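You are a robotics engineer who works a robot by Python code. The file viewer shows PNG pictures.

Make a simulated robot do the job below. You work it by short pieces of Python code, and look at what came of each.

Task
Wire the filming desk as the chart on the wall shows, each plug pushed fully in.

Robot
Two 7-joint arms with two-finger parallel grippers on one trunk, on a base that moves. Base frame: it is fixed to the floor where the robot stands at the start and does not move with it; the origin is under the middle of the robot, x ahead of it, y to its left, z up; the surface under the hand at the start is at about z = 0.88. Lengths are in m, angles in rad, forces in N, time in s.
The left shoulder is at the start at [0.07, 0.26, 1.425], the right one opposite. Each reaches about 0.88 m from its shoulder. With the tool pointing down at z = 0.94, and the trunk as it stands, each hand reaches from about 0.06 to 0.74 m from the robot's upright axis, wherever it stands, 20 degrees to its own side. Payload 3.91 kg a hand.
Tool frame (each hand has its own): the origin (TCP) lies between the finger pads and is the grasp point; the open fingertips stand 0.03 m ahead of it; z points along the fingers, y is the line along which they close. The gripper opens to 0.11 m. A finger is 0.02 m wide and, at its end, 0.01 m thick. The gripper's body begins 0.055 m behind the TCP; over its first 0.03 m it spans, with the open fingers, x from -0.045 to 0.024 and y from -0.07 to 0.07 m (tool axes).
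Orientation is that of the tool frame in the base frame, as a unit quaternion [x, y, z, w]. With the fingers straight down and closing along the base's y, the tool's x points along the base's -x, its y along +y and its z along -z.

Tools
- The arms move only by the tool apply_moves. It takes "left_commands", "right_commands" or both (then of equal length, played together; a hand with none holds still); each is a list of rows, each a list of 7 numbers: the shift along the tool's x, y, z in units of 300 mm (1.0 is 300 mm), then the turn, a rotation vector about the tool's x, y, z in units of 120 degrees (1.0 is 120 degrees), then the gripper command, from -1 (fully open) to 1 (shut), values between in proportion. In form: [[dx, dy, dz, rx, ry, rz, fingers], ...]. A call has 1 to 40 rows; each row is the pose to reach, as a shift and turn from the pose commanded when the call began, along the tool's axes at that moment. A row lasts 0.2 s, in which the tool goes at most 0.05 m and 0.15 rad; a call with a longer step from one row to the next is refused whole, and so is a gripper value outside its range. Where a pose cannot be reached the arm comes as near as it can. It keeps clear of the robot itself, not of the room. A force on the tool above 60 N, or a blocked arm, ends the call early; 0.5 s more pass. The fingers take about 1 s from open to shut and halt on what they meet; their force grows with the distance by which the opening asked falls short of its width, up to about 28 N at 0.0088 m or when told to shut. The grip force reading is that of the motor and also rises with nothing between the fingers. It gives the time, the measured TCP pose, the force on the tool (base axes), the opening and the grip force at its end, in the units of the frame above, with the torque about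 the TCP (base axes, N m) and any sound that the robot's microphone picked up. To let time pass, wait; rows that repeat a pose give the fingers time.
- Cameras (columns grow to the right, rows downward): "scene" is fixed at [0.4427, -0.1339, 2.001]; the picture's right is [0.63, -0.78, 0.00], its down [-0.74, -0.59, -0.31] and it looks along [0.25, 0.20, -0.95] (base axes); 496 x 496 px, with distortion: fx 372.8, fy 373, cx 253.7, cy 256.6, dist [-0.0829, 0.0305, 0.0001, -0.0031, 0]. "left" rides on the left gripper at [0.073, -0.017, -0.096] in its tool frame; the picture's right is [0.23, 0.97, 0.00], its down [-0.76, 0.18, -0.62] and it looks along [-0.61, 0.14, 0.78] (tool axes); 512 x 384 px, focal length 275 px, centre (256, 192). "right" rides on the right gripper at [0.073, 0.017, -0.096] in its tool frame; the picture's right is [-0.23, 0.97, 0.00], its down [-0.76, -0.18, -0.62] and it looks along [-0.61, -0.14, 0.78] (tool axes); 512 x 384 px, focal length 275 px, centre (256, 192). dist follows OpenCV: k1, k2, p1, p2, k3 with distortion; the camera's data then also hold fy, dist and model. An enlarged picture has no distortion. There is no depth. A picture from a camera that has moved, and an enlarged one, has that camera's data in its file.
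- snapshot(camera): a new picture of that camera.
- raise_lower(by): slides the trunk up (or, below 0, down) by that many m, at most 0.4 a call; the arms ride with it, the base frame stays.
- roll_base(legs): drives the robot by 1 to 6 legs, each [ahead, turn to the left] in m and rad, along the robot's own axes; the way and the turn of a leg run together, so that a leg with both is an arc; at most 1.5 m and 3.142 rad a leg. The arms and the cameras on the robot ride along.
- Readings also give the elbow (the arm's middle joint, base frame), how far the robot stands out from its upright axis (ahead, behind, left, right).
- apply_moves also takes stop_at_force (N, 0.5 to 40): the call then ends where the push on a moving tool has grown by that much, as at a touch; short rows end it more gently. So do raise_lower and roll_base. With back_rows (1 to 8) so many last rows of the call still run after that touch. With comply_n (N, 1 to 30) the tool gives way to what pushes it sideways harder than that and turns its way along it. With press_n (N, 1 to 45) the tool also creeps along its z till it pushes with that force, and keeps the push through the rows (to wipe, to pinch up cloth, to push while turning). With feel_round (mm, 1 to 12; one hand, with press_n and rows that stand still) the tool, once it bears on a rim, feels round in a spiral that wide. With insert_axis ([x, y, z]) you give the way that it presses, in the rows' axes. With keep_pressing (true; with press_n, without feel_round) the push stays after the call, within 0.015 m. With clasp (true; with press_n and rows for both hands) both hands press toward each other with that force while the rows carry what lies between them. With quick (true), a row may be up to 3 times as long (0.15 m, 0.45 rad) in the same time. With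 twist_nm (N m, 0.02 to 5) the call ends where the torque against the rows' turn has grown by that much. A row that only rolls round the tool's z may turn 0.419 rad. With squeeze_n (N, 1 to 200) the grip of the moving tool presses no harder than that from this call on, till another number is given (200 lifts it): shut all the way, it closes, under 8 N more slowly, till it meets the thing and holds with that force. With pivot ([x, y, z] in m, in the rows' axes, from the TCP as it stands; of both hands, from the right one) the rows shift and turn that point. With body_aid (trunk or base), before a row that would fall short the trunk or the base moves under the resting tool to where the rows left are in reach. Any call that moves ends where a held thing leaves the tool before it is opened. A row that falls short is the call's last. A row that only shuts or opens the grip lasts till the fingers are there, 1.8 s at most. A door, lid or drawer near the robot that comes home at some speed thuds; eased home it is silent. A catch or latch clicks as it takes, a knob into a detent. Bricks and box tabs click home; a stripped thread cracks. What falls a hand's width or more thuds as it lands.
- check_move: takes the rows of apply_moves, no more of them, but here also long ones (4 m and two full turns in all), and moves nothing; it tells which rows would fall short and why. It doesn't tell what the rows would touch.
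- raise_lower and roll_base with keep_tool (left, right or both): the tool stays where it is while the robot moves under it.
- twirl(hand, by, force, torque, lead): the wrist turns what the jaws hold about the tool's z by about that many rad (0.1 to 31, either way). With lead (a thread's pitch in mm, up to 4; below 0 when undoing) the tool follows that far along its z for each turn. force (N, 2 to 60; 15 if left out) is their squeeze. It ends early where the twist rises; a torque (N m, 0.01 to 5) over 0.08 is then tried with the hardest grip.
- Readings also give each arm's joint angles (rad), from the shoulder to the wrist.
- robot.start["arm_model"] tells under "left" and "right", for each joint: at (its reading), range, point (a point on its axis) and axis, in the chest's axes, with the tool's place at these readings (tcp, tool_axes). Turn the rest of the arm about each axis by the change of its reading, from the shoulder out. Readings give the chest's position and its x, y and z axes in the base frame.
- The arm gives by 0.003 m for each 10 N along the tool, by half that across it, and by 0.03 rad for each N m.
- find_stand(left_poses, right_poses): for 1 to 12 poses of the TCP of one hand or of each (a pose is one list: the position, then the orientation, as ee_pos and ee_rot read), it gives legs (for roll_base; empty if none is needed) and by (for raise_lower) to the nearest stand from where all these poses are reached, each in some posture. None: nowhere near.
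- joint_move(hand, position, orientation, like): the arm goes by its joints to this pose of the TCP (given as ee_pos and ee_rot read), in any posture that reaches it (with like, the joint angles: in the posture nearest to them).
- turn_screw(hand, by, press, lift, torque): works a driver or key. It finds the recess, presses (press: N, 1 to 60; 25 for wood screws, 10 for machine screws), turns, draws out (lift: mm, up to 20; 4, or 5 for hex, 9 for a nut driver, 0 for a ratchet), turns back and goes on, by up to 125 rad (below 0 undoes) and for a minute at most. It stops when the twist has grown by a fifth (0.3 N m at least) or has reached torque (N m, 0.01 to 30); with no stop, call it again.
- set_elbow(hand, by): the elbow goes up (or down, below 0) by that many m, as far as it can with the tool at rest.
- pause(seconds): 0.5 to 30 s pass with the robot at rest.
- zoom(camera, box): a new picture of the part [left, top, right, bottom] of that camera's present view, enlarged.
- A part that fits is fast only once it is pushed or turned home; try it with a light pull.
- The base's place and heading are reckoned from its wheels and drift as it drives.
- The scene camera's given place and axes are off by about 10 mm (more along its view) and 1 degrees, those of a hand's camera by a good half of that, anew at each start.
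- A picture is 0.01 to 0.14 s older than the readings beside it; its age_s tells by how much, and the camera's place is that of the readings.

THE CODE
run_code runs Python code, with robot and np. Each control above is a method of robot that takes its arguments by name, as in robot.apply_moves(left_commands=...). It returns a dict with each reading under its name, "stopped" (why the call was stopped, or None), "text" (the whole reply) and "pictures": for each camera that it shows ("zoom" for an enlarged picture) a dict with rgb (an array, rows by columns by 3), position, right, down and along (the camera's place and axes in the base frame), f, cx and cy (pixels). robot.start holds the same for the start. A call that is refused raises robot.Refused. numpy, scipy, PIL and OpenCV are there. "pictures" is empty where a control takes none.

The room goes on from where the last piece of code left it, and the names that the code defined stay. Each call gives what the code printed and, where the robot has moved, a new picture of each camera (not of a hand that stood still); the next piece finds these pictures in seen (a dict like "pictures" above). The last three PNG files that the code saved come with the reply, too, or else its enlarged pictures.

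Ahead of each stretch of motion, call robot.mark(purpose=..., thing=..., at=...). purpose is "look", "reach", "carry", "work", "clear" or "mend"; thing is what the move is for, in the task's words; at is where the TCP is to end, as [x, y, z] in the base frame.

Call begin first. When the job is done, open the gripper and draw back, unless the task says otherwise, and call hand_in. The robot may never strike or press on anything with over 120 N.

Request:
begin()

```text
The code runs in /workdir/runs/start0.
clock: 0.0
left_ee_pos: [0.5851, 0.2402, 1.1624]
left_ee_rot: [0.0, 1.0, 0.0, 0.0]
left_contact_force: [-0.2, -0.1, -0.9]
left_torque: [-0.01, 0.02, 0.01]
left_width: 0.1097
left_finger_force: 0.0
left_joint angles: [1.663, 0.475, -1.737, 1.436, -1.459, 0.098, 2.531]
left_elbow: [0.4202, 0.4037, 1.4486]
right_ee_pos: [0.3658, -0.1255, 1.1281]
right_ee_rot: [0.0, 1.0, 0.0, 0.0]
right_contact_force: [-0.6, 0.7, 0.6]
right_torque: [0.03, 0.01, -0.03]
right_width: 0.1098
right_finger_force: 0.0
right_joint angles: [2.065, 0.037, -2.431, 2.304, -0.63, -0.087, -2.719]
right_elbow: [0.4148, -0.2525, 1.5814]
trunk travel left (down, up): [-0.935, 0.005]
robot x, y, heading: [-0.0016, 0.0007, -0.001]
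stands out: [0.639, 0.284, 0.482, 0.335]
chest position: [0.0008, -0.0004, 1.4253]
chest axes: [[1.0, 0.0, -0.0002], [0.0, 1.0, -0.0001], [0.0002, 0.0001, 1.0]]
at 0 s; pictures: scene, right, left
```

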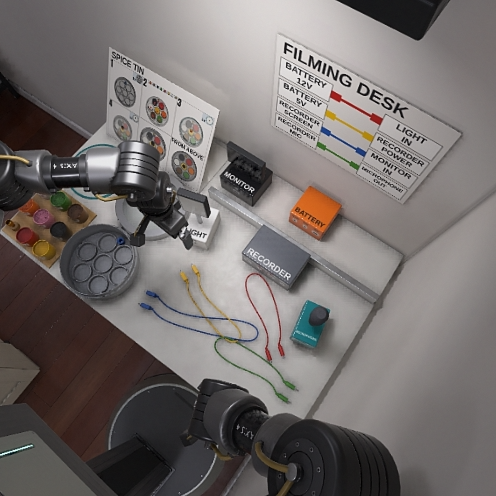

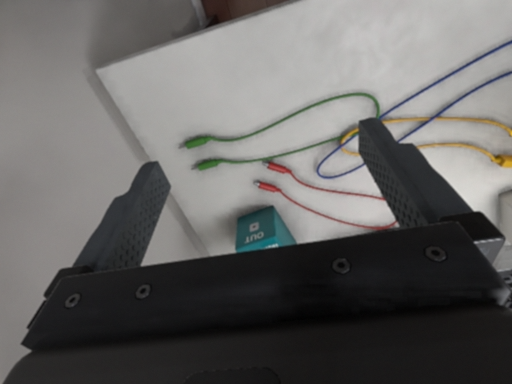

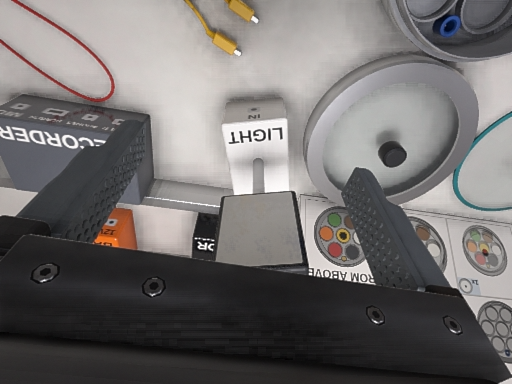

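```python
from PIL import Image
import os
print(robot.start.keys())
def save(p,name):
    Image.fromarray(p['rgb']).save(name)
a=robot.zoom(camera="scene",box=[265,25,475,215]); save(a['pictures']['zoom'],'z1.png')
a=robot.zoom(camera="scene",box=[170,130,350,310]); save(a['pictures']['zoom'],'z2.png')
a=robot.zoom(camera="scene",box=[130,245,340,420]); save(a['pictures']['zoom'],'z3.png')
print(a['text'])
print({k:v for k,v in a['pictures']['zoom'].items() if k!='rgb'}, a['pictures']['zoom']['rgb'].shape)
for c,p in robot.start['pictures'].items(): print(c,{k:v for k,v in p.items() if k!='rgb'})
print(robot.start['arm_model'])
```

```text
dict_keys(['stopped', 'text', 'clock', 'left_ee_pos', 'left_ee_rot', 'left_contact_force', 'left_torque', 'left_width', 'left_finger_force', 'left_joint angles', 'left_elbow', 'right_ee_pos', 'right_ee_rot', 'right_contact_force', 'right_torque', 'right_width', 'right_finger_force', 'right_joint angles', 'right_elbow', 'trunk travel left (down, up)', 'robot x, y, heading', 'stands out', 'chest position', 'chest axes', 'pictures', 'arm_model'])
2.31 times; it has an f, cx and cy of its own
{'position': array([ 0.4427, -0.1339,  2.001 ]), 'right': array([ 0.6253, -0.7803,  0.    ]), 'down': array([-0.7408, -0.5937, -0.3143]), 'along': array([ 0.2453,  0.1965, -0.9493]), 'f': 862.8, 'cx': 291.4, 'cy': 68.5, 'age_s': 0.103} (496, 496, 3)
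scene {'position': array([ 0.4427, -0.1339,  2.001 ]), 'right': array([ 0.6253, -0.7803,  0.    ]), 'down': array([-0.7408, -0.5937, -0.3143]), 'along': array([ 0.2453,  0.1965, -0.9493]), 'f': 372.8, 'cx': 253.7, 'cy': 256.6, 'fy': 373.0, 'dist': array([-0.0829,  0.0305,  0.0001, -0.0031,  0.    ]), 'model': 'radial', 'age_s': 0.103}
right {'position': array([ 0.2932, -0.11  ,  1.2226]), 'right': array([2.268e-01, 9.740e-01, 3.000e-04]), 'down': array([ 0.7611, -0.1774,  0.624 ]), 'along': array([ 0.6078, -0.1413, -0.7815]), 'f': 275.0, 'cx': 256.0, 'cy': 192.0, 'age_s': 0.049}
left {'position': array([0.5129, 0.2233, 1.2588]), 'right': array([-2.273e-01,  9.739e-01, -9.000e-04]), 'down': array([0.7613, 0.1783, 0.6235]), 'along': array([ 0.6073,  0.141 , -0.7818]), 'f': 275.0, 'cx': 256.0, 'cy': 192.0, 'age_s': 0.036}
{'left': {'at': [1.66347, 0.47543, -1.73625, 1.43658, -1.45997, 0.09809, 2.53038], 'range': [[-1.15192, 2.96706], [-0.40143, 2.56563], [-2.56563, 2.56563], [0.03491, 2.51327], [-1.46608, 1.46608], [-2.00713, 2.00713], [-3.00197, 3.00197]], 'point': [[0.0697, 0.1877, 0.0001], [0.0697, 0.26, 0.0001], [0.1702, 0.312, 0.0095], [0.4191, 0.4061, 0.0275], [0.5788, 0.2363, 0.005], [0.585, 0.2407, -0.0721], [0.585, 0.2407, -0.1271]], 'axis': [[0.0, -1.0, -0.0001], [-0.0927, -0.0001, 0.9957], [-0.8852, -0.4578, -0.0824], [0.0163, 0.1465, -0.9891], [-0.815, -0.571, -0.098], [-0.5738, 0.819, 0.0], [-0.0002, -0.0001, 1.0]], 'slides': [False, False, False, False, False, False, False], 'tcp': [0.585, 0.2407, -0.2621], 'tool_axes': [[-1.0, 0.0, -0.0002], [0.0, 1.0, 0.0001], [0.0002, 0.0001, -1.0]]}, 'right': {'at': [2.0656, 0.037, -2.43159, 2.30453, -0.63024, -0.08692, -2.71852], 'range': [[-1.15192, 2.96706], [-0.40143, 2.56563], [-2.56563, 2.56563], [0.03491, 2.51327],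 [-1.46608, 1.46608], [-2.00713, 2.00713], [-3.00197, 3.00197]], 'point': [[0.0697, -0.1879, 0.0001], [0.0697, -0.2603, 0.0001], [0.1695, -0.2645, 0.0539], [0.4143, -0.254, 0.1593], [0.3716, -0.1233, -0.0302], [0.3654, -0.1261, -0.1074], [0.3654, -0.1261, -0.1624]], 'axis': [[0.0, -1.0, -0.0001], [0.475, 0.0001, -0.88], [0.8794, -0.037, 0.4747], [-0.285, 0.7578, 0.587], [0.9085, 0.4088, -0.0867], [-0.4103, 0.9119, -0.0002], [0.0001, -0.0001, -1.0]], 'slides': [False, False, False, False, False, False, False], 'tcp': [0.3655, -0.1261, -0.2974], 'tool_axes': [[-1.0, 0.0003, -0.0001], [0.0003, 1.0, -0.0001], [0.0001, -0.0001, -1.0]]}}
at 0 s; pictures: z1.png, z2.png, z3.png
```

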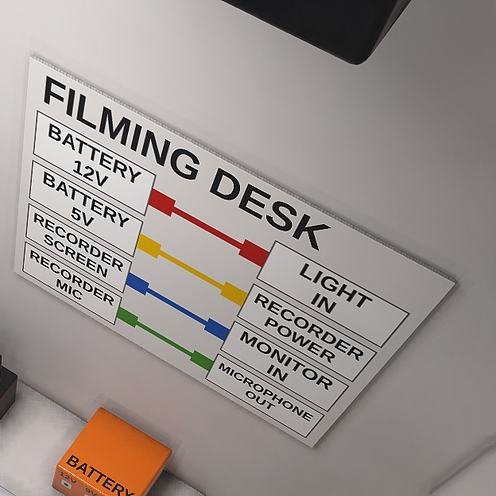

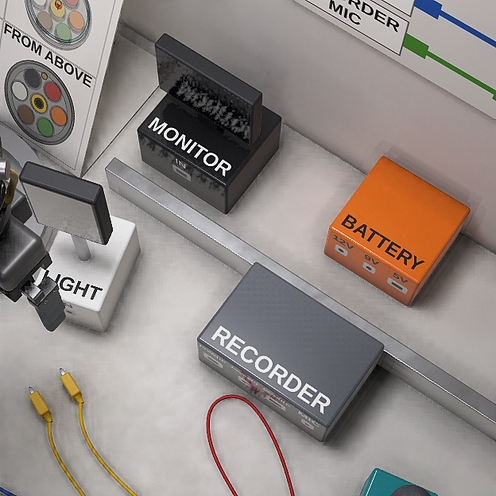

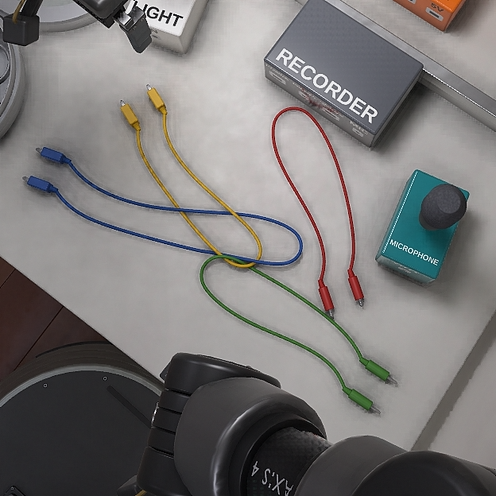

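```python
def Z(cam,box,name):
    a=robot.zoom(camera=cam,box=box); p=a['pictures']['zoom']; save(p,name); return p
z1=Z("scene",[235,222,315,302],'z1.png')
z2=Z("scene",[280,175,350,245],'z2.png')
z3=Z("scene",[208,140,278,210],'z3.png')
```

```text
at 0 s; pictures: z1.png, z2.png, z3.png
```

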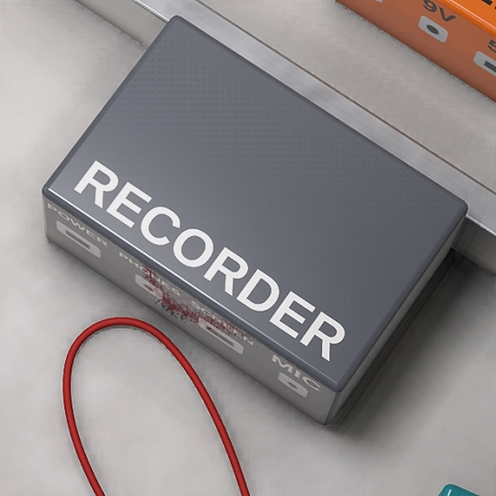

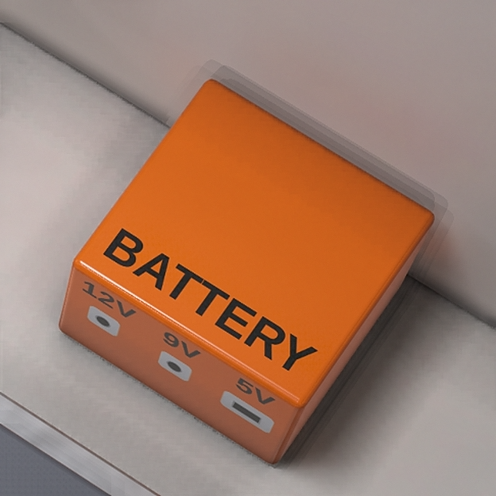

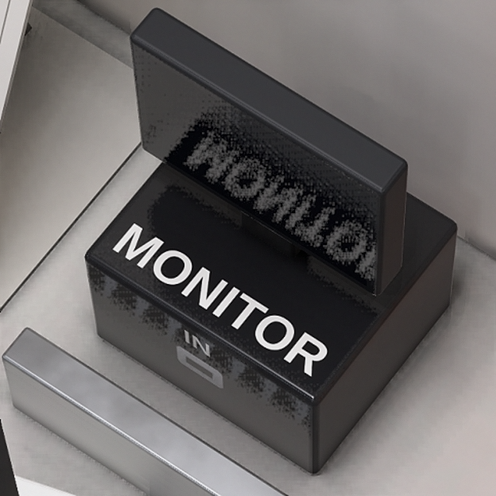

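```python
z4=Z("left",[0,60,160,180],'z1.png')
z5=Z("left",[180,0,340,160],'z2.png')
z6=Z("right",[165,115,325,255],'z3.png')
```

```text
at 0 s; pictures: z1.png, z2.png, z3.png
```

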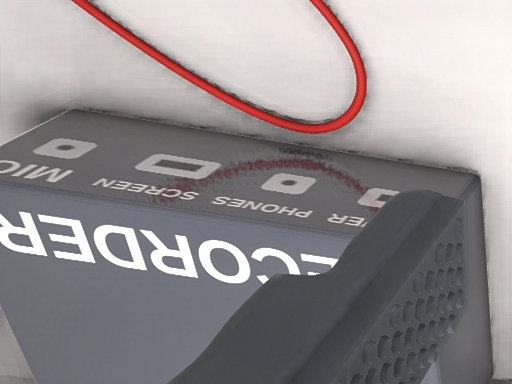

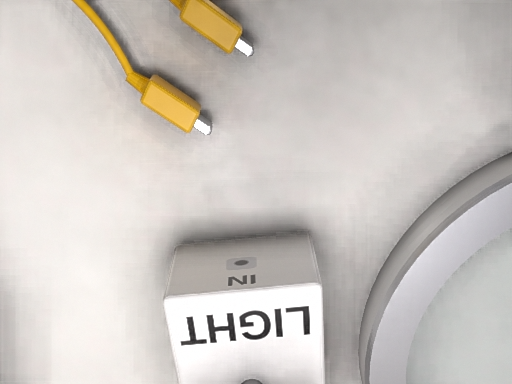

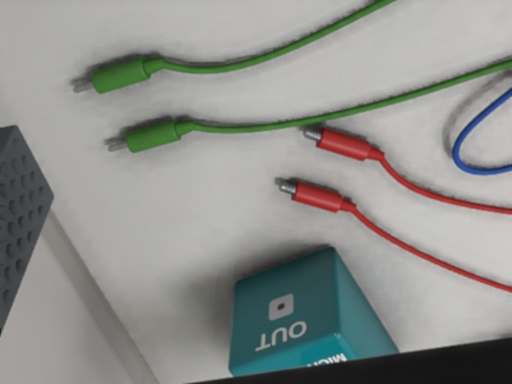

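```python
z7=Z("scene",[130,250,213,333],'z1.png')
z8=Z("scene",[240,330,323,413],'z2.png')
z9=Z("scene",[195,295,278,378],'z3.png')
```

```text
at 0 s; pictures: z1.png, z2.png, z3.png
```

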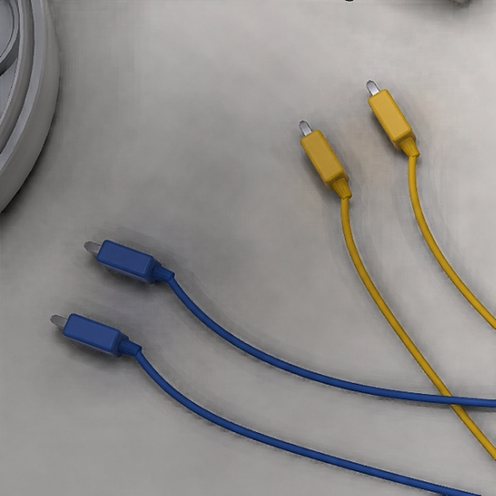

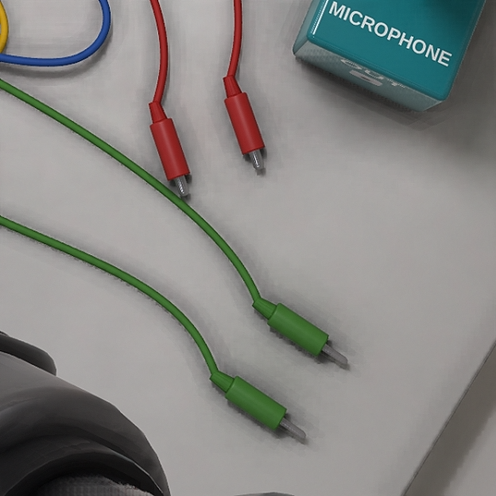

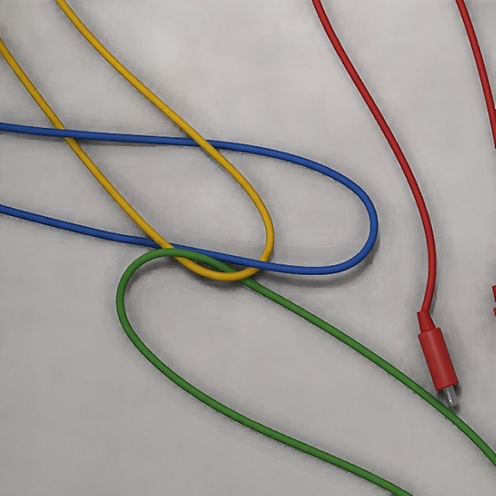

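```python
z10=Z("scene",[270,280,353,363],'z1.png')
z11=Z("scene",[160,175,243,258],'z2.png')
z12=Z("scene",[170,130,440,400],'z3.png')
```

```text
at 0 s; pictures: z1.png, z2.png, z3.png
```

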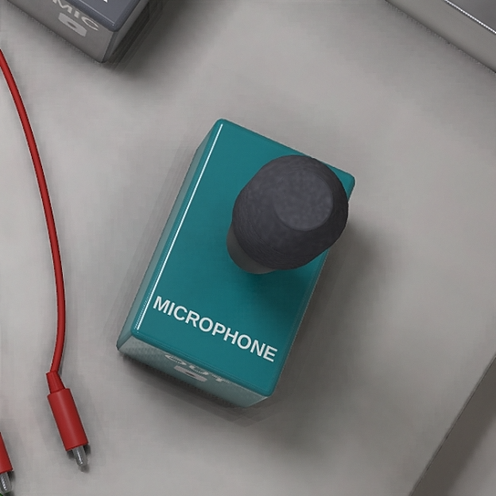

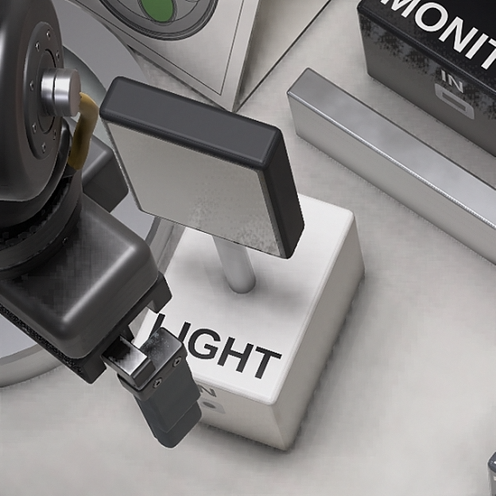

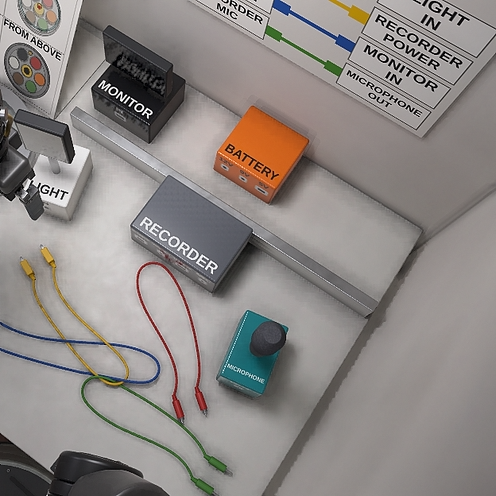

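```python
import cv2
from scipy.spatial.transform import Rotation as R
from scipy.optimize import least_squares
np.set_printoptions(precision=4,suppress=True,linewidth=150)
def ray(p,uv):
    u,v=uv
    if 'dist' in p:
        K=np.array([[p['f'],0,p['cx']],[0,p['fy'],p['cy']],[0,0,1]])
        x,y=cv2.undistortPoints(np.array([[[u,v]]],float),K,np.array(p['dist']))[0,0]
    else:
        x=(u-p['cx'])/p['f']; y=(v-p['cy'])/p['f']
    d=x*np.array(p['right'])+y*np.array(p['down'])+np.array(p['along'])
    return np.array(p['position']),d/np.linalg.norm(d)
def onz(p,uv,z):
    o,d=ray(p,uv); return o+d*(z-o[2])/d[2]
def tri(obs):
    A=np.zeros((3,3));b=np.zeros(3);rs=[]
    for p,uv in obs:
        o,d=ray(p,uv);M=np.eye(3)-np.outer(d,d);A+=M;b+=M@o;rs.append((o,M))
    x=np.linalg.solve(A,b)
    return x,np.array([np.linalg.norm(M@(x-o)) for o,M in rs])
def proj(p,X):
    d=np.array(X)-p['position']; z=d@p['along']
    return np.array([p['cx']+p['f']*(d@p['right'])/z,p['cy']+p['f']*(d@p['down'])/z])
print('yellow tips', tri([(z7,(372,84)),(z5,(209,131))]), tri([(z7,(303,124)),(z5,(250,51))]))
print('yellow necks', tri([(z7,(413,153)),(z5,(131,77))]))
print('red tips', tri([(z8,(259,169)),(z6,(278,183))]), tri([(z8,(185,195)),(z6,(303,131))]))
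print('green tips', tri([(z8,(346,361)),(z6,(107,146))]), tri([(z8,(304,436)),(z6,(73,85))]))
print('mic out', tri([(z10,(190,376)),(z6,(281,306))]))
print('light in', tri([(z11,(209,404)),(z5,(241,263))]))
print('rec mic', tri([(z1,(293,384)),(z4,(64,148))]))
print('rec screen', tri([(z1,(221,339)),(z4,(178,166))]))
print('rec phones', tri([(z1,(150,291)),(z4,(287,183))]))
print('light corner', tri([(z11,(273,402)),(z5,(165,297))]))
print('mic corners', tri([(z10,(119,347)),(z6,(331,247))]),tri([(z10,(246,406)),(z6,(237,281))]))
```

```text
yellow tips (array([0.5872, 0.2221, 0.9174]), array([0.0005, 0.0005])) (array([0.5496, 0.2334, 0.9233]), array([0.0016, 0.0016]))
yellow necks (array([0.5738, 0.1829, 0.912 ]), array([0.001, 0.001]))
red tips (array([ 0.5422, -0.17  ,  0.876 ]), array([0.0026, 0.0026])) (array([ 0.5091, -0.1484,  0.8793]), array([0.0024, 0.0024]))
green tips (array([ 0.4965, -0.2568,  0.876 ]), array([0.0016, 0.0016])) (array([ 0.4566, -0.2607,  0.8759]), array([0.0009, 0.0009]))
mic out (array([ 0.6058, -0.1837,  0.91  ]), array([0.0021, 0.0021]))
light in (array([0.6372, 0.25  , 0.9467]), array([0.0018, 0.0018]))
rec mic (array([ 0.7059, -0.032 ,  0.9269]), array([0.0007, 0.0007]))
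rec screen (array([0.7029, 0.0091, 0.9266]), array([0.0001, 0.0001]))
rec phones (array([0.6999, 0.0506, 0.9281]), array([0., 0.]))
light corner (array([0.6533, 0.2173, 0.9688]), array([0.0024, 0.0024]))
mic corners (array([ 0.6006, -0.1498,  0.8716]), array([0.0031, 0.0031])) (array([ 0.6175, -0.2161,  0.8694]), array([0.002, 0.002]))
at 0 s; pictures: none, as the robot has not moved
```

```python
z13=Z("scene",[210,325,250,352],'z1.png')
z14=Z("right",[300,90,420,185],'z2.png')
z15=Z("left",[190,0,275,64],'z3.png')
S=robot.start['pictures']['scene']
for zt in (0.875,):
    print('rec bottom',[onz(z1,uv,zt) for uv in [(47,243),(330,428)]])
    print('bat bottom',[onz(z2,uv,zt) for uv in [(60,331),(275,465)]])
    print('mon bottom',[onz(z3,uv,zt) for uv in [(98,335),(315,476),(450,308)]])
    print('light bottom',[onz(z11,uv,zt) for uv in [(287,452),(365,275)]])
    print('mic bottom',[onz(z10,uv,zt) for uv in [(119,347),(246,406)]])
    print('rail',[onz(z3,(15,408),zt),onz(z12,(366,316),zt)])
    print('table corners',[onz(S,uv,zt) for uv in [(404,256),(300,424),(4,234)]])
    for n,p,a,b in [('y1',z7,(372,84),(413,153)),('y2',z7,(303,124),(346,196)),('b1',z7,(86,245),(172,277)),('b2',z7,(52,318),(139,351)),('r1',z8,(259,169),(231,77)),('r2',z8,(185,195),(155,104)),('g1',z8,(346,361),(255,302)),('g2',z8,(304,436),(214,376))]:
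        A=onz(p,a,zt+.006);B=onz(p,b,zt+.006);print(n,A,B,np.linalg.norm(A-B),np.degrees(np.arctan2(*(A-B)[1::-1])))
```

```text
rec bottom [array([0.6996, 0.117 , 0.875 ]), array([ 0.713 , -0.0549,  0.875 ])]
bat bottom [array([0.9002, 0.0856, 0.875 ]), array([ 0.9086, -0.0328,  0.875 ])]
mon bottom [array([0.8596, 0.3397, 0.875 ]), array([0.8667, 0.2104, 0.875 ]), array([0.9781, 0.2155, 0.875 ])]
light bottom [array([0.6576, 0.2262, 0.875 ]), array([0.7631, 0.2606, 0.875 ])]
mic bottom [array([ 0.6006, -0.1467,  0.875 ]), array([ 0.6172, -0.2138,  0.875 ])]
rail [array([0.8046, 0.3454, 0.875 ]), array([ 0.8458, -0.283 ,  0.875 ])]
table corners [array([ 1.0396, -0.2793,  0.875 ]), array([ 0.4286, -0.3132,  0.875 ]), array([0.2749, 0.799 , 0.875 ])]
y1 [0.5916 0.2339 0.881 ] [0.5766 0.1917 0.881 ] 0.044809697055011706 70.498497944717
y2 [0.5521 0.2477 0.881 ] [0.5371 0.2036 0.881 ] 0.04652324261645286 71.1625074452377
b1 [0.4329 0.2917 0.881 ] [0.4485 0.2451 0.881 ] 0.04912706092091776 108.53966082503506
b2 [0.3942 0.2785 0.881 ] [0.4098 0.2317 0.881 ] 0.04931082910009399 108.41856726600614
r1 [ 0.5424 -0.1673  0.881 ] [ 0.5693 -0.129   0.881 ] 0.04681485863218934 -125.14121729379417
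r2 [ 0.5094 -0.1461  0.881 ] [ 0.5348 -0.1072  0.881 ] 0.04645917149830561 -123.14171769526078
g1 [ 0.497  -0.2549  0.881 ] [ 0.491  -0.2039  0.881 ] 0.0513979450207373 -83.25944213875599
g2 [ 0.4571 -0.2594  0.881 ] [ 0.4514 -0.209   0.881 ] 0.05069778939701364 -83.62655853963494
at 0 s; pictures: z1.png, z2.png, z3.png
```

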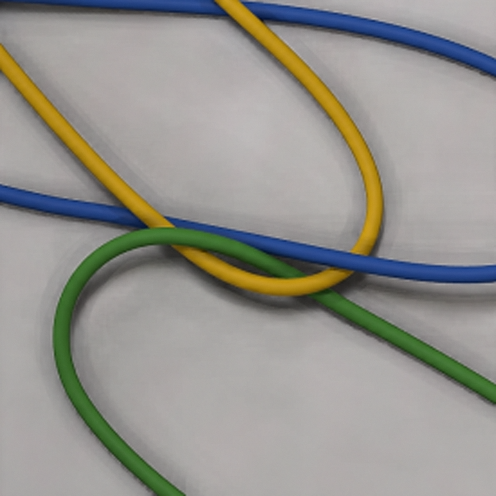

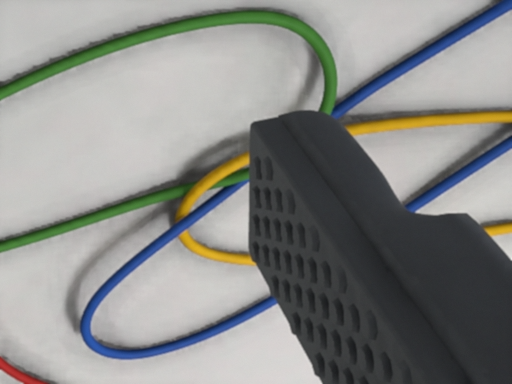

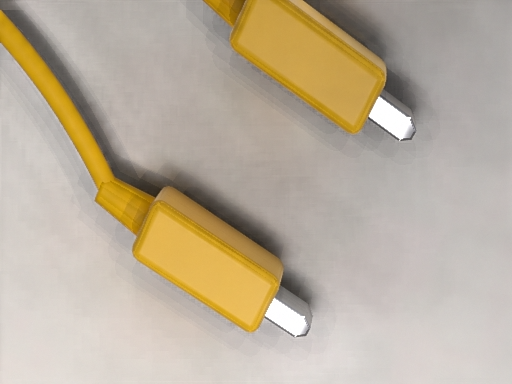

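```python
z16=Z("scene",[230,230,496,496],'z1.png')
z17=Z("right",[0,0,320,240],'z2.png')
z18=Z("scene",[0,230,266,496],'z3.png')
```

```text
at 0 s; pictures: z1.png, z2.png, z3.png
```

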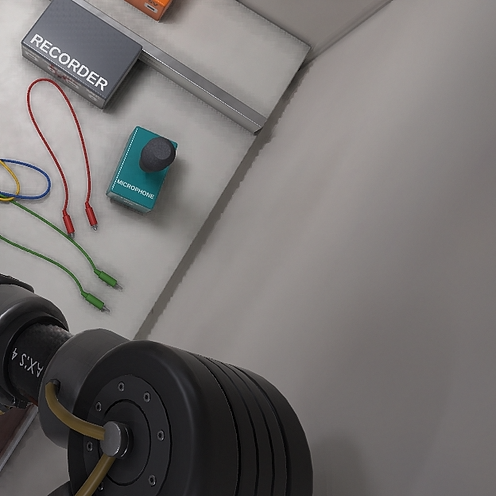

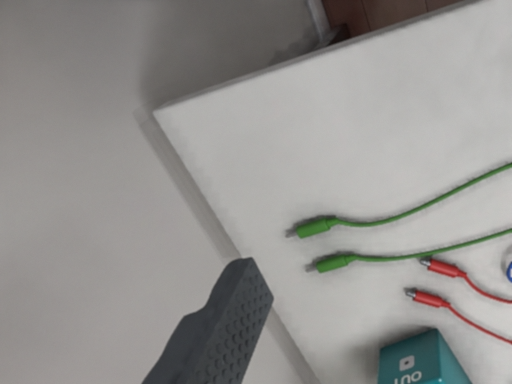

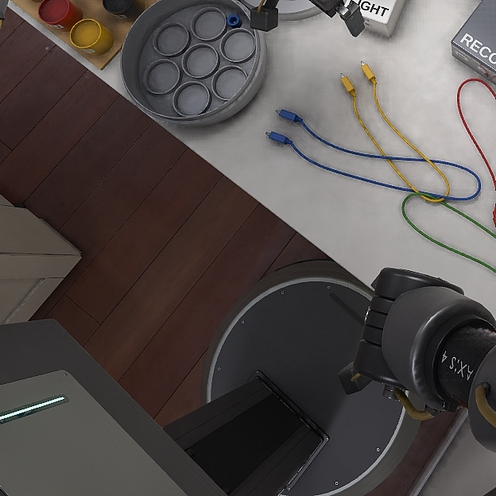

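```python
print('baseboard (right cam)', onz(z17,(322,0),0), onz(z17,(332,30),0), onz(z17,(308,0),0.08), onz(z17,(320,38),0.08))
print('baseboard (scene)', onz(z18,(412,490),0), onz(z18,(461,415),0), onz(z18,(428,490),0.08))
print('table corner', onz(z17,(154,112),0.875), onz(z17,(470,0),0.875), onz(z17,(315,380),0.875))
print('table front', onz(z18,(200,157),0.875), onz(z18,(370,288),0.875), onz(z18,(10,10),0.875))
print('base disc', [onz(z18,uv,0.3) for uv in [(210,370),(300,280),(415,420)]])
print('wall corner', [onz(z16,(393,0),z) for z in (1.0,1.1,1.2)], onz(z16,(310,58),0.875))
print('tin', [onz(z18,uv,0.92) for uv in [(262,80),(200,122),(122,60)]])
z19=Z("scene",[330,0,496,166],'z1.png')
```

```text
baseboard (right cam) [ 0.3246 -0.3223  0.    ] [ 0.3851 -0.3195  0.    ] [ 0.3158 -0.3375  0.08  ] [ 0.3875 -0.337   0.08  ]
baseboard (scene) [-0.0816 -0.3539  0.    ] [ 0.1332 -0.3439  0.    ] [-0.0356 -0.3763  0.08  ]
table corner [ 0.3386 -0.3164  0.875 ] [ 0.3239 -0.0768  0.875 ] [ 0.6442 -0.3048  0.875 ]
table front [0.2946 0.3382 0.875 ] [ 0.318  -0.0251  0.875 ] [0.2655 0.8025 0.875 ]
base disc [array([-0.113 ,  0.2017,  0.3   ]), array([0.1621, 0.1746, 0.3   ]), array([ 0.1062, -0.2371,  0.3   ])]
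wall corner [array([ 1.1292, -0.3242,  1.    ]), array([ 1.0606, -0.3052,  1.1   ]), array([ 0.992 , -0.2862,  1.2   ])] [ 1.0219 -0.2872  0.875 ]
tin [array([0.4569, 0.332 , 0.92  ]), array([0.341 , 0.3613, 0.92  ]), array([0.333 , 0.5431, 0.92  ])]
at 0 s; pictures: z1.png
```

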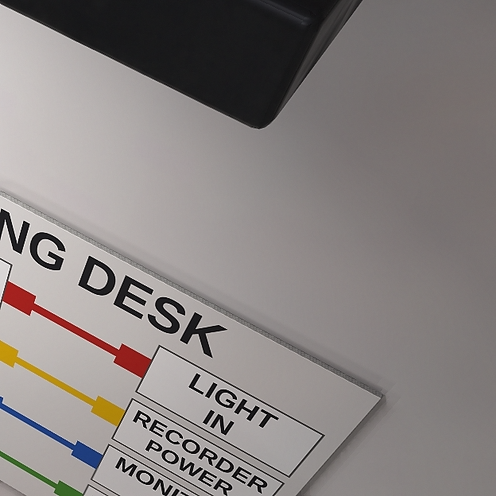

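```python
AM=robot.start['arm_model']
def rotv(a,t):
    a=np.asarray(a,float);K=np.array([[0,-a[2],a[1]],[a[2],0,-a[0]],[-a[1],a[0],0]])
    return np.eye(3)+np.sin(t)*K+(1-np.cos(t))*K@K
MOD={h:dict(at=np.array(AM[h]['at']),P=np.array(AM[h]['point']),A=np.array([np.array(a)/np.linalg.norm(a) for a in AM[h]['axis']]),tcp=np.array(AM[h]['tcp']),Rt=np.array(AM[h]['tool_axes']).T,rng=np.array(AM[h]['range'])) for h in('left','right')}
def fk(h,q):
    m=MOD[h];Rr=np.eye(3);t=np.zeros(3);pts=[];axs=[]
    for i in range(7):
        pts.append(Rr@m['P'][i]+t);axs.append(Rr@m['A'][i])
        Ri=rotv(m['A'][i],q[i]-m['at'][i]);ti=m['P'][i]-Ri@m['P'][i]
        t=Rr@ti+t;Rr=Rr@Ri
    return Rr@m['tcp']+t,Rr@m['Rt'],np.array(pts),np.array(axs)
for h in MOD:
    p,Rr,pts,axs=fk(h,np.zeros(7));print(h,p,'\n',Rr,'\n',pts,'\n',axs)
# heights from vertical edges
def height(p,uvb,uvt,zt=0.875):
    B=onz(p,uvb,zt);o,d=ray(p,uvt);s=((B-o)[:2]@d[:2])/(d[:2]@d[:2]);T=o+s*d;return T[2]-zt,np.linalg.norm((T-B)[:2])
print('rec',height(z1,(330,428),(336,392)),height(z1,(47,243),(42,192)))
print('bat',height(z2,(275,465),(301,407)),height(z2,(60,331),(73,264)))
print('mon',height(z3,(315,476),(316,398)),height(z3,(450,308),(457,225)))
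print('light',height(z11,(287,452),(273,402)),height(z11,(365,275),(354,213)))
print('mic',height(z10,(119,347),(134,334)),height(z10,(246,406),(272,395)))
print('rail',height(z3,(15,408),(3,358)))
print('mon screen',[ (z,onz(z3,(384,190),z),onz(z3,(130,38),z)) for z in (1.0,1.02,1.04)],[(z,onz(z3,(378,293),z)) for z in (0.94,0.95,0.96)])
print('light head',[ (z,onz(z11,(263,166),z),onz(z11,(99,111),z)) for z in (1.02,1.04,1.06)],[(z,onz(z11,(289,259),z)) for z in (0.97,0.98,0.99)], onz(z11,(242,283),0.935))
print('mic top',[ (z,onz(z10,(305,197),z)) for z in (0.98,1.0,1.02)],onz(z10,(258,245),0.935),[onz(z10,uv,0.935) for uv in [(134,334),(272,395),(219,119),(354,177)]])
print('spice board',[onz(S,uv,z) for uv,z in [((200,196),0.875),((222,109),1.2),((222,109),1.15),((108,47),1.15)]])
```

```text
left [ 0.0698  0.2601 -0.8779] 
 [[-1.     -0.0001 -0.    ]
 [-0.0001  1.      0.0003]
 [ 0.      0.0003 -1.    ]] 
 [[ 0.0697  0.1877  0.0001]
 [ 0.0697  0.26    0.0001]
 [ 0.0697  0.26   -0.1134]
 [ 0.1008  0.2601 -0.3783]
 [ 0.0698  0.2601 -0.6105]
 [ 0.0698  0.2601 -0.6879]
 [ 0.0698  0.2601 -0.7429]] 
 [[ 0.     -1.     -0.0001]
 [ 1.     -0.      0.0002]
 [-0.0001 -0.0002  1.    ]
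 [-0.     -1.     -0.0002]
 [ 1.      0.      0.0001]
 [ 0.     -1.     -0.0002]
 [ 0.     -0.0003  1.    ]]
right [ 0.07   -0.2602 -0.8778] 
 [[-1.      0.0001  0.0003]
 [ 0.0001  1.      0.0001]
 [-0.0003  0.0001 -1.    ]] 
 [[ 0.0697 -0.1879  0.0001]
 [ 0.0697 -0.2603  0.0001]
 [ 0.0697 -0.2603 -0.1134]
 [ 0.1008 -0.2603 -0.3783]
 [ 0.0698 -0.2603 -0.6103]
 [ 0.0699 -0.2603 -0.6878]
 [ 0.0699 -0.2603 -0.7428]] 
 [[ 0.     -1.     -0.0001]
 [-1.      0.     -0.0002]
 [ 0.0002  0.0001 -1.    ]
 [-0.     -1.     -0.0001]
 [-1.      0.     -0.0003]
 [-0.0001 -1.     -0.0001]
 [ 0.0003  0.0001 -1.    ]]
rec (np.float64(0.06943715346179768), np.float64(0.0035325299678190406)) (np.float64(0.08096863252921982), np.float64(0.00011749294381287848))
bat (np.float64(0.0709008313200048), np.float64(0.0005529786692295784)) (np.float64(0.07342799483802565), np.float64(0.0007677940344828713))
mon (np.float64(0.07924354690032898), np.float64(0.0006584522398742844)) (np.float64(0.0759787381615713), np.float64(0.0003203732300537302))
light (np.float64(0.07521641192780826), np.float64(0.0017650700741873493)) (np.float64(0.0791221609018351), np.float64(0.0008783301796928602))
mic (np.float64(0.06718069045708175), np.float64(0.0011607138073285418)) (np.float64(0.07813842514101577), np.float64(0.001097386336718093))
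rail (np.float64(0.04971027266731931), np.float64(1.8035623421525272e-05))
mon screen [(1.0, array([0.9467, 0.2353, 1.    ]), array([0.9368, 0.3728, 1.    ])), (1.02, array([0.9367, 0.2279, 1.02  ]), array([0.9269, 0.3627, 1.02  ])), (1.04, array([0.9266, 0.2205, 1.04  ]), array([0.917 , 0.3526, 1.04  ]))] [(0.94, array([0.9326, 0.2259, 0.94  ])), (0.95, array([0.928 , 0.2225, 0.95  ])), (0.96, array([0.9234, 0.2192, 0.96  ]))]
light head [(1.02, array([0.735 , 0.2865, 1.02  ]), array([0.7069, 0.3697, 1.02  ])), (1.04, array([0.729 , 0.2779, 1.04  ]), array([0.7015, 0.3595, 1.04  ])), (1.06, array([0.7231, 0.2694, 1.06  ]), array([0.6962, 0.3492, 1.06  ]))] [(0.97, array([0.7187, 0.2632, 0.97  ])), (0.98, array([0.716 , 0.2593, 0.98  ])), (0.99, array([0.7133, 0.2555, 0.99  ]))] [0.7023 0.2869 0.935 ]
mic top [(0.98, array([ 0.6954, -0.172 ,  0.98  ])), (1.0, array([ 0.6904, -0.1712,  1.    ])), (1.02, array([ 0.6855, -0.1705,  1.02  ]))] [ 0.6732 -0.1694  0.935 ] [array([ 0.6016, -0.1479,  0.935 ]), array([ 0.6197, -0.2162,  0.935 ]), array([ 0.7115, -0.1181,  0.935 ]), array([ 0.7295, -0.1867,  0.935 ])]
spice board [array([0.7885, 0.375 , 0.875 ]), array([0.9181, 0.3537, 1.2   ]), array([0.9478, 0.3842, 1.15  ]), array([0.9129, 0.8143, 1.15  ])]
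at 0 s; pictures: none, as the robot has not moved
```

```python
def Rtool(psi,th):
    psi=np.radians(psi);th=np.radians(th)
    f=np.array([np.cos(psi),np.sin(psi),0]);up=np.array([0,0,1.])
    z=np.sin(th)*f-np.cos(th)*up;x=-np.cos(th)*f-np.sin(th)*up
    return np.c_[x,np.cross(z,x),z]
def Q(M): return R.from_matrix(M).as_quat()
def pose(p,psi,th): return list(map(float,p))+list(map(float,Q(Rtool(psi,th))))
TH=15
P={'y1':((0.582,0.208,0.905),70),'y2':((0.543,0.22,0.905),71),'b1':((0.442,0.262,0.905),108),'b2':((0.403,0.25,0.905),108),
'r1':((0.558,-0.145,0.905),-125),'r2':((0.524,-0.123,0.905),-123),'g1':((0.494,-0.222,0.905),-83),'g2':((0.453,-0.227,0.905),-83),
'POWER':((0.677,0.09,0.955),4),'SCREEN':((0.682,0.008,0.955),4),'MIC':((0.684,-0.033,0.955),4),'12V':((0.878,0.06,0.955),4),'5V':((0.882,-0.01,0.955),4),'MON':((0.84,0.274,0.955),3),'LIGHT':((0.624,0.252,0.955),18),'OUT':((0.586,-0.188,0.955),14)}
L=[pose(P[k][0],P[k][1],TH) for k in ['y1','y2','b1','b2','POWER','SCREEN','5V','MON']]
Rr_=[pose(P[k][0],P[k][1],TH) for k in ['r1','r2','g1','g2','MIC','OUT','12V','LIGHT']]
a=robot.find_stand(left_poses=L,right_poses=Rr_);print(a['text'])
a=robot.check_move(right_commands=[[-0.3,0,0.2,0,0,0,0]]);print(a)
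```

```text
legs: None
by: None
{'stopped': None, 'text': 'every row is in reach', 'every row is in reach': '', 'pictures': {}}
at 0 s; pictures: scene
```

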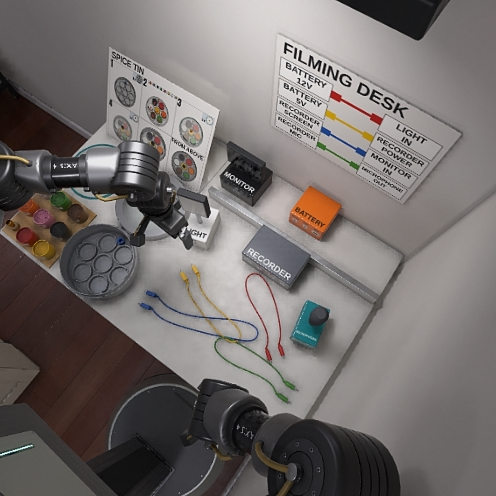

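```python
for k in ['POWER','SCREEN','5V','MON','12V','LIGHT','OUT','g1','r1','b2']:
    for h in ('left','right'):
        a=robot.find_stand(**{h+'_poses':[pose(P[k][0],P[k][1],TH)]});print(k,h,a['text'].replace('\n',' '))
```

```text
POWER left legs: [[0.075, 0.0]] by: -0.1
POWER right legs: [[0.0, 0.785], [0.2121, 0.0], [0.0, -0.785]] by: 0.0
SCREEN left legs: [[0.15, 0.0]] by: -0.1
SCREEN right legs: [[0.0, 0.464], [0.1677, 0.0], [0.0, -0.464]] by: 0.0
5V left legs: [[0.225, 0.0], [0.0, -0.262]] by: -0.2
5V right legs: [[0.0, 0.464], [0.3354, 0.0], [0.0, -0.464]] by: 0.0
MON left legs: [[0.225, 0.0]] by: -0.1
MON right legs: [[0.0, 0.644], [0.375, 0.0], [0.0, -0.644]] by: -0.1
12V left legs: [[0.225, 0.0], [0.0, -0.262]] by: -0.1
12V right legs: [[0.0, 0.244], [0.3092, 0.0], [0.0, -0.244]] by: -0.1
LIGHT left legs: [] by: -0.1
LIGHT right legs: [[0.0, 0.785], [0.2121, 0.0], [0.0, -0.785]] by: -0.1
OUT left legs: [[0.0, -0.524]] by: -0.1
OUT right legs: [] by: 0.0
g1 left legs: [[0.0, -0.262]] by: -0.2
g1 right legs: [] by: 0.0
r1 left legs: [[0.0, -0.524]] by: -0.1
r1 right legs: [[0.075, 0.0]] by: -0.1
b2 left legs: [] by: 0.0
b2 right legs: [[0.0, 0.785], [0.1061, 0.0], [0.0, -0.785]] by: -0.1
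at 0 s; pictures: scene
```

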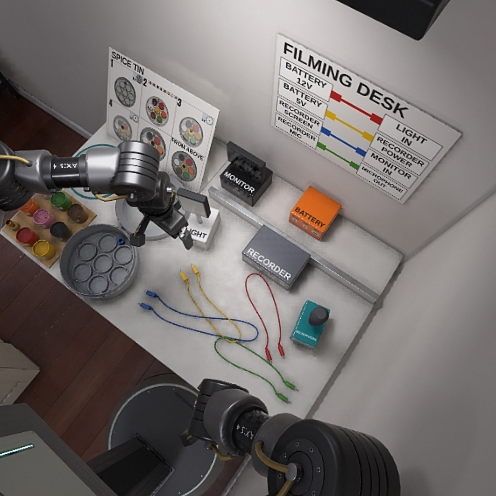

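```python
import time
def ik(h,p,M,q0,w0=0.0,qref=None,iters=60,marg=0.03):
    m=MOD[h];q=np.array(q0,float);lo=m['rng'][:,0]+marg;hi=m['rng'][:,1]-marg
    for it in range(iters):
        t,Rr,pts,axs=fk(h,q)
        e=np.r_[p-t,0.25*R.from_matrix(M@Rr.T).as_rotvec()]
        if np.linalg.norm(e)<1e-4 and (qref is None or it>15):break
        J=np.r_[np.cross(axs,t-pts).T,0.25*axs.T]
        free=np.ones(7)
        for _ in range(3):
            Jf=J*free;Ji=Jf.T@np.linalg.inv(Jf@Jf.T+2e-4*np.eye(6));dq=Ji@e
            if qref is not None: dq+=w0*(np.diag(free)-Ji@Jf)@(qref-q)
            bad=((q<=lo+1e-9)&(dq<0))|((q>=hi-1e-9)&(dq>0))
            if not bad.any():break
            free[bad]=0
        s=min(1,0.3/max(1e-9,np.abs(dq).max()));q=np.clip(q+s*dq,lo,hi)
    t,Rr,pts,axs=fk(h,q);e=np.r_[p-t,0.25*R.from_matrix(M@Rr.T).as_rotvec()]
    return q,np.linalg.norm(e),pts
def Rz(a): return rotv([0,0,1],a)
rng=np.random.default_rng(0)
def sols(h,p,M,stand,n=14):
    C=np.array([stand[0],stand[1],1.425+stand[3]]);B=Rz(stand[2]);out=[]
    for i in range(n):
        q0=rng.uniform(MOD[h]['rng'][:,0],MOD[h]['rng'][:,1]);q0[0]=rng.uniform(0,2);q0[1]=rng.uniform(0,1)
        q,e,pts=ik(h,B.T@(np.array(p)-C),B.T@M,q0,iters=45)
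        if e<1e-3: out.append((q,pts@B.T+C,np.minimum(q-MOD[h]['rng'][:,0],MOD[h]['rng'][:,1]-q).min()))
    return out
wall=lambda x:-0.36+0.066*x
t0=time.time()
for stand in [(0.25,0.12,0.0,-0.1),(0.27,0.15,0.0,-0.1)]:
    print(stand)
    for h,ks in (('left',['y1','b2','POWER','SCREEN','5V','MON','12V','MIC','r1','LIGHT']),('right',['r1','r2','g1','g2','MIC','OUT','12V','LIGHT','5V'])):
        for k in ks:
            s=sols(h,P[k][0],Rtool(P[k][1],TH),stand)
            s.sort(key=lambda a:-a[2])
            print(h,k,len(s),[(np.round(a[0],1).tolist(),np.round(a[1][3],2).tolist()) for a in s[:2]])
print(time.time()-t0)
```

```text
(0.25, 0.12, 0.0, -0.1)
left y1 1 [([1.5, -0.2, -2.3, 2.0, -1.2, -0.2, -1.3], [0.69, 0.28, 1.3])]
left b2 2 [([1.3, -0.4, -2.3, 2.4, -1.3, -0.4, -0.0], [0.65, 0.22, 1.22]), ([1.3, -0.4, -2.3, 2.4, -1.3, -0.4, -0.0], [0.65, 0.22, 1.22])]
left POWER 1 [([1.6, -0.2, -2.0, 1.8, -1.2, -0.3, -2.7], [0.69, 0.28, 1.32])]
left SCREEN 6 [([0.5, -0.3, -1.0, 1.6, 0.1, -2.0, 1.0], [0.5, 0.26, 1.01]), ([0.5, -0.2, -1.1, 1.6, 0.3, -2.0, 0.9], [0.51, 0.26, 1.02])]
left 5V 0 []
left MON 6 [([1.5, 0.3, -1.8, 1.5, -1.2, -0.3, 2.8], [0.68, 0.48, 1.28]), ([0.5, -0.0, -0.4, 1.6, 0.2, -1.9, 0.2], [0.53, 0.36, 1.01])]
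left 12V 10 [([1.2, -0.3, -0.9, 0.6, -1.3, -1.0, 2.1], [0.65, 0.25, 1.2]), ([1.0, -0.3, -0.5, 0.8, -1.0, -1.5, 1.7], [0.63, 0.25, 1.14])]
left MIC 5 [([0.5, -0.4, -1.0, 1.5, 0.1, -1.9, 1.0], [0.5, 0.22, 1.03]), ([0.7, -0.3, -1.3, 1.4, 0.9, -2.0, 0.5], [0.54, 0.22, 1.06])]
left r1 0 []
left LIGHT 4 [([1.8, -0.1, -2.5, 2.3, -0.8, -0.5, -2.2], [0.69, 0.31, 1.4]), ([1.9, -0.2, -2.5, 2.3, -0.8, -0.5, -2.2], [0.68, 0.3, 1.4])]
right r1 1 [([1.5, 0.4, -2.3, 2.2, -1.2, -0.3, -0.8], [0.67, -0.28, 1.28])]
right r2 2 [([1.6, 0.2, -2.5, 2.3, -0.9, -0.4, -0.6], [0.7, -0.19, 1.31]), ([1.6, 0.2, -2.5, 2.3, -0.9, -0.4, -0.6], [0.7, -0.19, 1.31])]
right g1 0 []
right g2 0 []
right MIC 4 [([1.8, 0.2, -2.4, 2.2, -0.9, -0.5, -3.0], [0.69, -0.19, 1.38]), ([1.8, 0.2, -2.4, 2.2, -0.9, -0.5, -3.0], [0.69, -0.19, 1.38])]
right OUT 1 [([1.7, 0.8, -2.5, 2.5, -0.8, -0.8, 2.7], [0.59, -0.41, 1.34])]
right 12V 8 [([0.7, -0.2, -0.6, 1.3, 0.6, -1.8, -0.1], [0.57, -0.07, 1.05]), ([1.4, 0.1, -1.7, 1.1, -1.2, -0.3, 2.5], [0.69, -0.14, 1.26])]
right LIGHT 6 [([0.4, -0.3, -1.0, 1.7, -0.0, -2.0, 0.8], [0.46, -0.01, 1.0]), ([0.3, -0.3, -0.9, 1.7, -0.3, -2.0, 0.9], [0.44, 0.0, 0.99])]
right 5V 8 [([1.5, 0.2, -1.8, 1.3, -1.2, -0.3, 2.5], [0.69, -0.2, 1.27]), ([0.6, -0.1, -0.5, 1.4, 0.6, -1.8, -0.2], [0.56, -0.1, 1.04])]
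(0.27, 0.15, 0.0, -0.1)
left y1 2 [([1.4, -0.2, -2.1, 2.0, -1.4, -0.2, -1.2], [0.7, 0.3, 1.26]), ([1.4, -0.2, -2.1, 2.0, -1.4, -0.3, -1.2], [0.7, 0.31, 1.25])]
left b2 0 []
left POWER 2 [([1.6, -0.3, -2.1, 1.8, -1.2, -0.3, -2.6], [0.69, 0.27, 1.33]), ([1.5, -0.3, -1.9, 1.7, -1.4, -0.4, -2.6], [0.7, 0.29, 1.29])]
left SCREEN 4 [([0.5, -0.3, -1.1, 1.6, 0.1, -2.0, 1.1], [0.52, 0.27, 1.02]), ([0.6, -0.3, -1.2, 1.5, 0.5, -2.0, 0.8], [0.54, 0.27, 1.03])]
left 5V 0 []
left MON 11 [([1.5, 0.3, -1.8, 1.6, -1.2, -0.4, 2.9], [0.71, 0.49, 1.28]), ([0.4, -0.2, -0.1, 1.7, -0.5, -1.9, 0.7], [0.53, 0.34, 1.0])]
left 12V 11 [([1.0, -0.3, -0.6, 0.7, -1.1, -1.4, 1.9], [0.65, 0.26, 1.16]), ([1.2, -0.4, -1.0, 0.5, -1.3, -0.9, 2.2], [0.67, 0.25, 1.21])]
left MIC 0 []
left r1 0 []
left LIGHT 0 []
right r1 3 [([1.5, 0.5, -2.4, 2.3, -1.1, -0.4, -0.8], [0.69, -0.26, 1.29]), ([1.6, 0.4, -2.5, 2.3, -1.0, -0.4, -0.8], [0.7, -0.24, 1.31])]
right r2 4 [([1.4, 0.4, -2.2, 2.4, -1.4, -0.4, -0.6], [0.68, -0.25, 1.24]), ([1.5, 0.3, -2.5, 2.4, -1.0, -0.4, -0.6], [0.71, -0.2, 1.29])]
right g1 0 []
right g2 0 []
right MIC 3 [([1.8, 0.2, -2.5, 2.3, -0.7, -0.5, -3.0], [0.71, -0.16, 1.4]), ([1.8, 0.2, -2.5, 2.3, -0.7, -0.5, -3.0], [0.71, -0.16, 1.4])]
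right OUT 0 []
right 12V 11 [([1.5, 0.2, -1.9, 1.4, -1.1, -0.2, 2.7], [0.72, -0.14, 1.29]), ([1.5, 0.2, -1.8, 1.3, -1.2, -0.3, 2.6], [0.71, -0.15, 1.28])]
right LIGHT 0 []
right 5V 7 [([0.6, 0.0, -0.4, 1.5, 0.6, -1.8, -0.2], [0.57, -0.1, 1.02]), ([0.6, -0.2, 0.1, 1.5, -0.7, -1.9, 0.6], [0.56, -0.04, 1.02])]
29.88660502433777
at 0 s; pictures: none, as the robot has not moved
```

```python
def rx(t):
    c,s=np.cos(t),np.sin(t);o=np.zeros_like(t);l=o+1
    return np.stack([np.stack([l,o,o],-1),np.stack([o,c,-s],-1),np.stack([o,s,c],-1)],-2)
def ry(t):
    c,s=np.cos(t),np.sin(t);o=np.zeros_like(t);l=o+1
    return np.stack([np.stack([c,o,s],-1),np.stack([o,l,o],-1),np.stack([-s,o,c],-1)],-2)
def rz(t):
    c,s=np.cos(t),np.sin(t);o=np.zeros_like(t);l=o+1
    return np.stack([np.stack([c,-s,o],-1),np.stack([s,c,o],-1),np.stack([o,o,l],-1)],-2)
RT0=np.diag([-1.,1,-1])
SE=np.array([-0.0311,0,0.3783]);EW=np.array([0.031,0,0.2321])
_q4=np.linspace(0.22,2.6,400);_df=EW+ry(_q4)@SE;_dn=np.linalg.norm(_df,axis=1)
G7=np.linspace(-3.0,3.0,101);G6=np.linspace(-2.0,2.0,61)
def allik(h,p,M,G7=G7):
    "p,M in chest frame -> array of q, elbow, W5"
    sg=1 if h=='left' else -1
    S_=np.array([0.0697,sg*0.26,0]);R7=M@RT0.T;W6=p-0.19*M[:,2]
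    R6=R7@rz(-sg*G7)
    def ev(R6,q6):
        R5=R6@ry(q6);W5=W6+0.0774*R5[...,2];d=S_-W5;n=np.linalg.norm(d,axis=-1)
        q4=np.interp(-n,-_dn,_q4);dfx=np.interp(-n,-_dn,_df[:,0])
        return (R5[...,0]*d).sum(-1)-dfx,R5,W5,d,n,q4
    f,_,_,_,n,_=ev(R6[:,None],G6[None,:]+0*G7[:,None])
    i,j=np.nonzero((f[:,:-1]*f[:,1:]<0))
    if len(i)==0:return np.zeros((0,7)),np.zeros((0,3)),np.zeros((0,3))
    q6=G6[j]+(G6[1]-G6[0])*f[i,j]/(f[i,j]-f[i,j+1]);q7=G7[i]
    f,R5,W5,d,n,q4=ev(R6[i],q6)
    u=R5[...,0];zz=d-(d*u).sum(-1)[:,None]*u;zz/=np.linalg.norm(zz,axis=1)[:,None]
    df=EW+ry(q4)@SE;zz*=np.sign(df[:,2])[:,None]
    R4=np.stack([u,np.cross(zz,u),zz],-1)
    D=R4.transpose(0,2,1)@R5;q5=sg*np.arctan2(D[:,2,1],D[:,1,1])
    R3=R4@ry(q4)
    e=R.from_matrix(R3).as_euler('YXZ')
    outs=[]
    for e_ in (e,np.c_[e[:,0]+np.pi,np.pi-e[:,1],e[:,2]+np.pi]):
        w=lambda a,c:(a-c+np.pi)%(2*np.pi)+c-np.pi
        outs.append(np.c_[w(-e_[:,0],0.9),w(sg*e_[:,1],1.1),w(sg*e_[:,2],0),q4,q5,q6,q7])
    q=np.r_[outs[0],outs[1]];E=np.tile(W5+R4@EW,(2,1));W=np.tile(W5,(2,1));n=np.tile(n,2)
    r=MOD[h]['rng'];ok=(q>=r[:,0]).all(1)&(q<=r[:,1]).all(1)&(n<_dn[0])&(n>_dn[-1])
    return q[ok],E[ok],W[ok]
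def wsols(h,p,M,stand,marg=0.05,G7=G7):
    C=np.array([stand[0],stand[1],1.425+stand[3]]);B=Rz(stand[2])
    q,E,W=allik(h,B.T@(np.array(p)-C),B.T@M,G7);E=E@B.T+C;W=W@B.T+C
    r=MOD[h]['rng'];mg=np.minimum(q-r[:,0],r[:,1]-q).min(1) if len(q) else np.zeros(0)
    ok=(mg>marg)&(E[:,2]>1.13)&(E[:,1]>wall(E[:,0])+0.09)
    return q[ok],E[ok],mg[ok]
for h in MOD:
    st=robot.start
    q,E,W=allik(h,np.array(st[h+'_ee_pos'])-np.array(st['chest position']),R.from_quat(st[h+'_ee_rot']).as_matrix())
    print(h,len(q));print(np.c_[q,E][::max(1,len(q)//12)]);print(fk(h,q[0])[:2])
t0=time.time();wsols('left',P['y1'][0],Rtool(70,15),(0.25,0.12,0,0));print(time.time()-t0)
```

```text
left 5
[[ 1.7498  0.4604 -1.9107  1.4744 -1.3273  0.1842  2.58    0.4179  0.402   0.0525]
 [ 1.8402  0.4287 -2.0948  1.509  -1.176   0.2687  2.64    0.4163  0.3928  0.0796]
 [ 1.9127  0.3893 -2.2502  1.5366 -1.0354  0.333   2.7     0.4146  0.3812  0.102 ]
 [ 1.9712  0.3447 -2.3862  1.5591 -0.9012  0.3829  2.76    0.4131  0.368   0.1209]
 [ 2.0197  0.2965 -2.5098  1.5779 -0.7694  0.4229  2.82    0.4114  0.3532  0.137 ]]
(array([ 0.5844,  0.2406, -0.2628]), array([[-1.    , -0.0002,  0.0003],
       [-0.0002,  1.    ,  0.0001],
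       [-0.0003,  0.0001, -1.    ]]))
right 0
[]
Traceback (most recent call last):
  File "code14", line 51, in <module>
    print(h,len(q));print(np.c_[q,E][::max(1,len(q)//12)]);print(fk(h,q[0])[:2])
                                                                      ~^^^
IndexError: index 0 is out of bounds for axis 0 with size 0
at 0 s; pictures: none, as the robot has not moved
```

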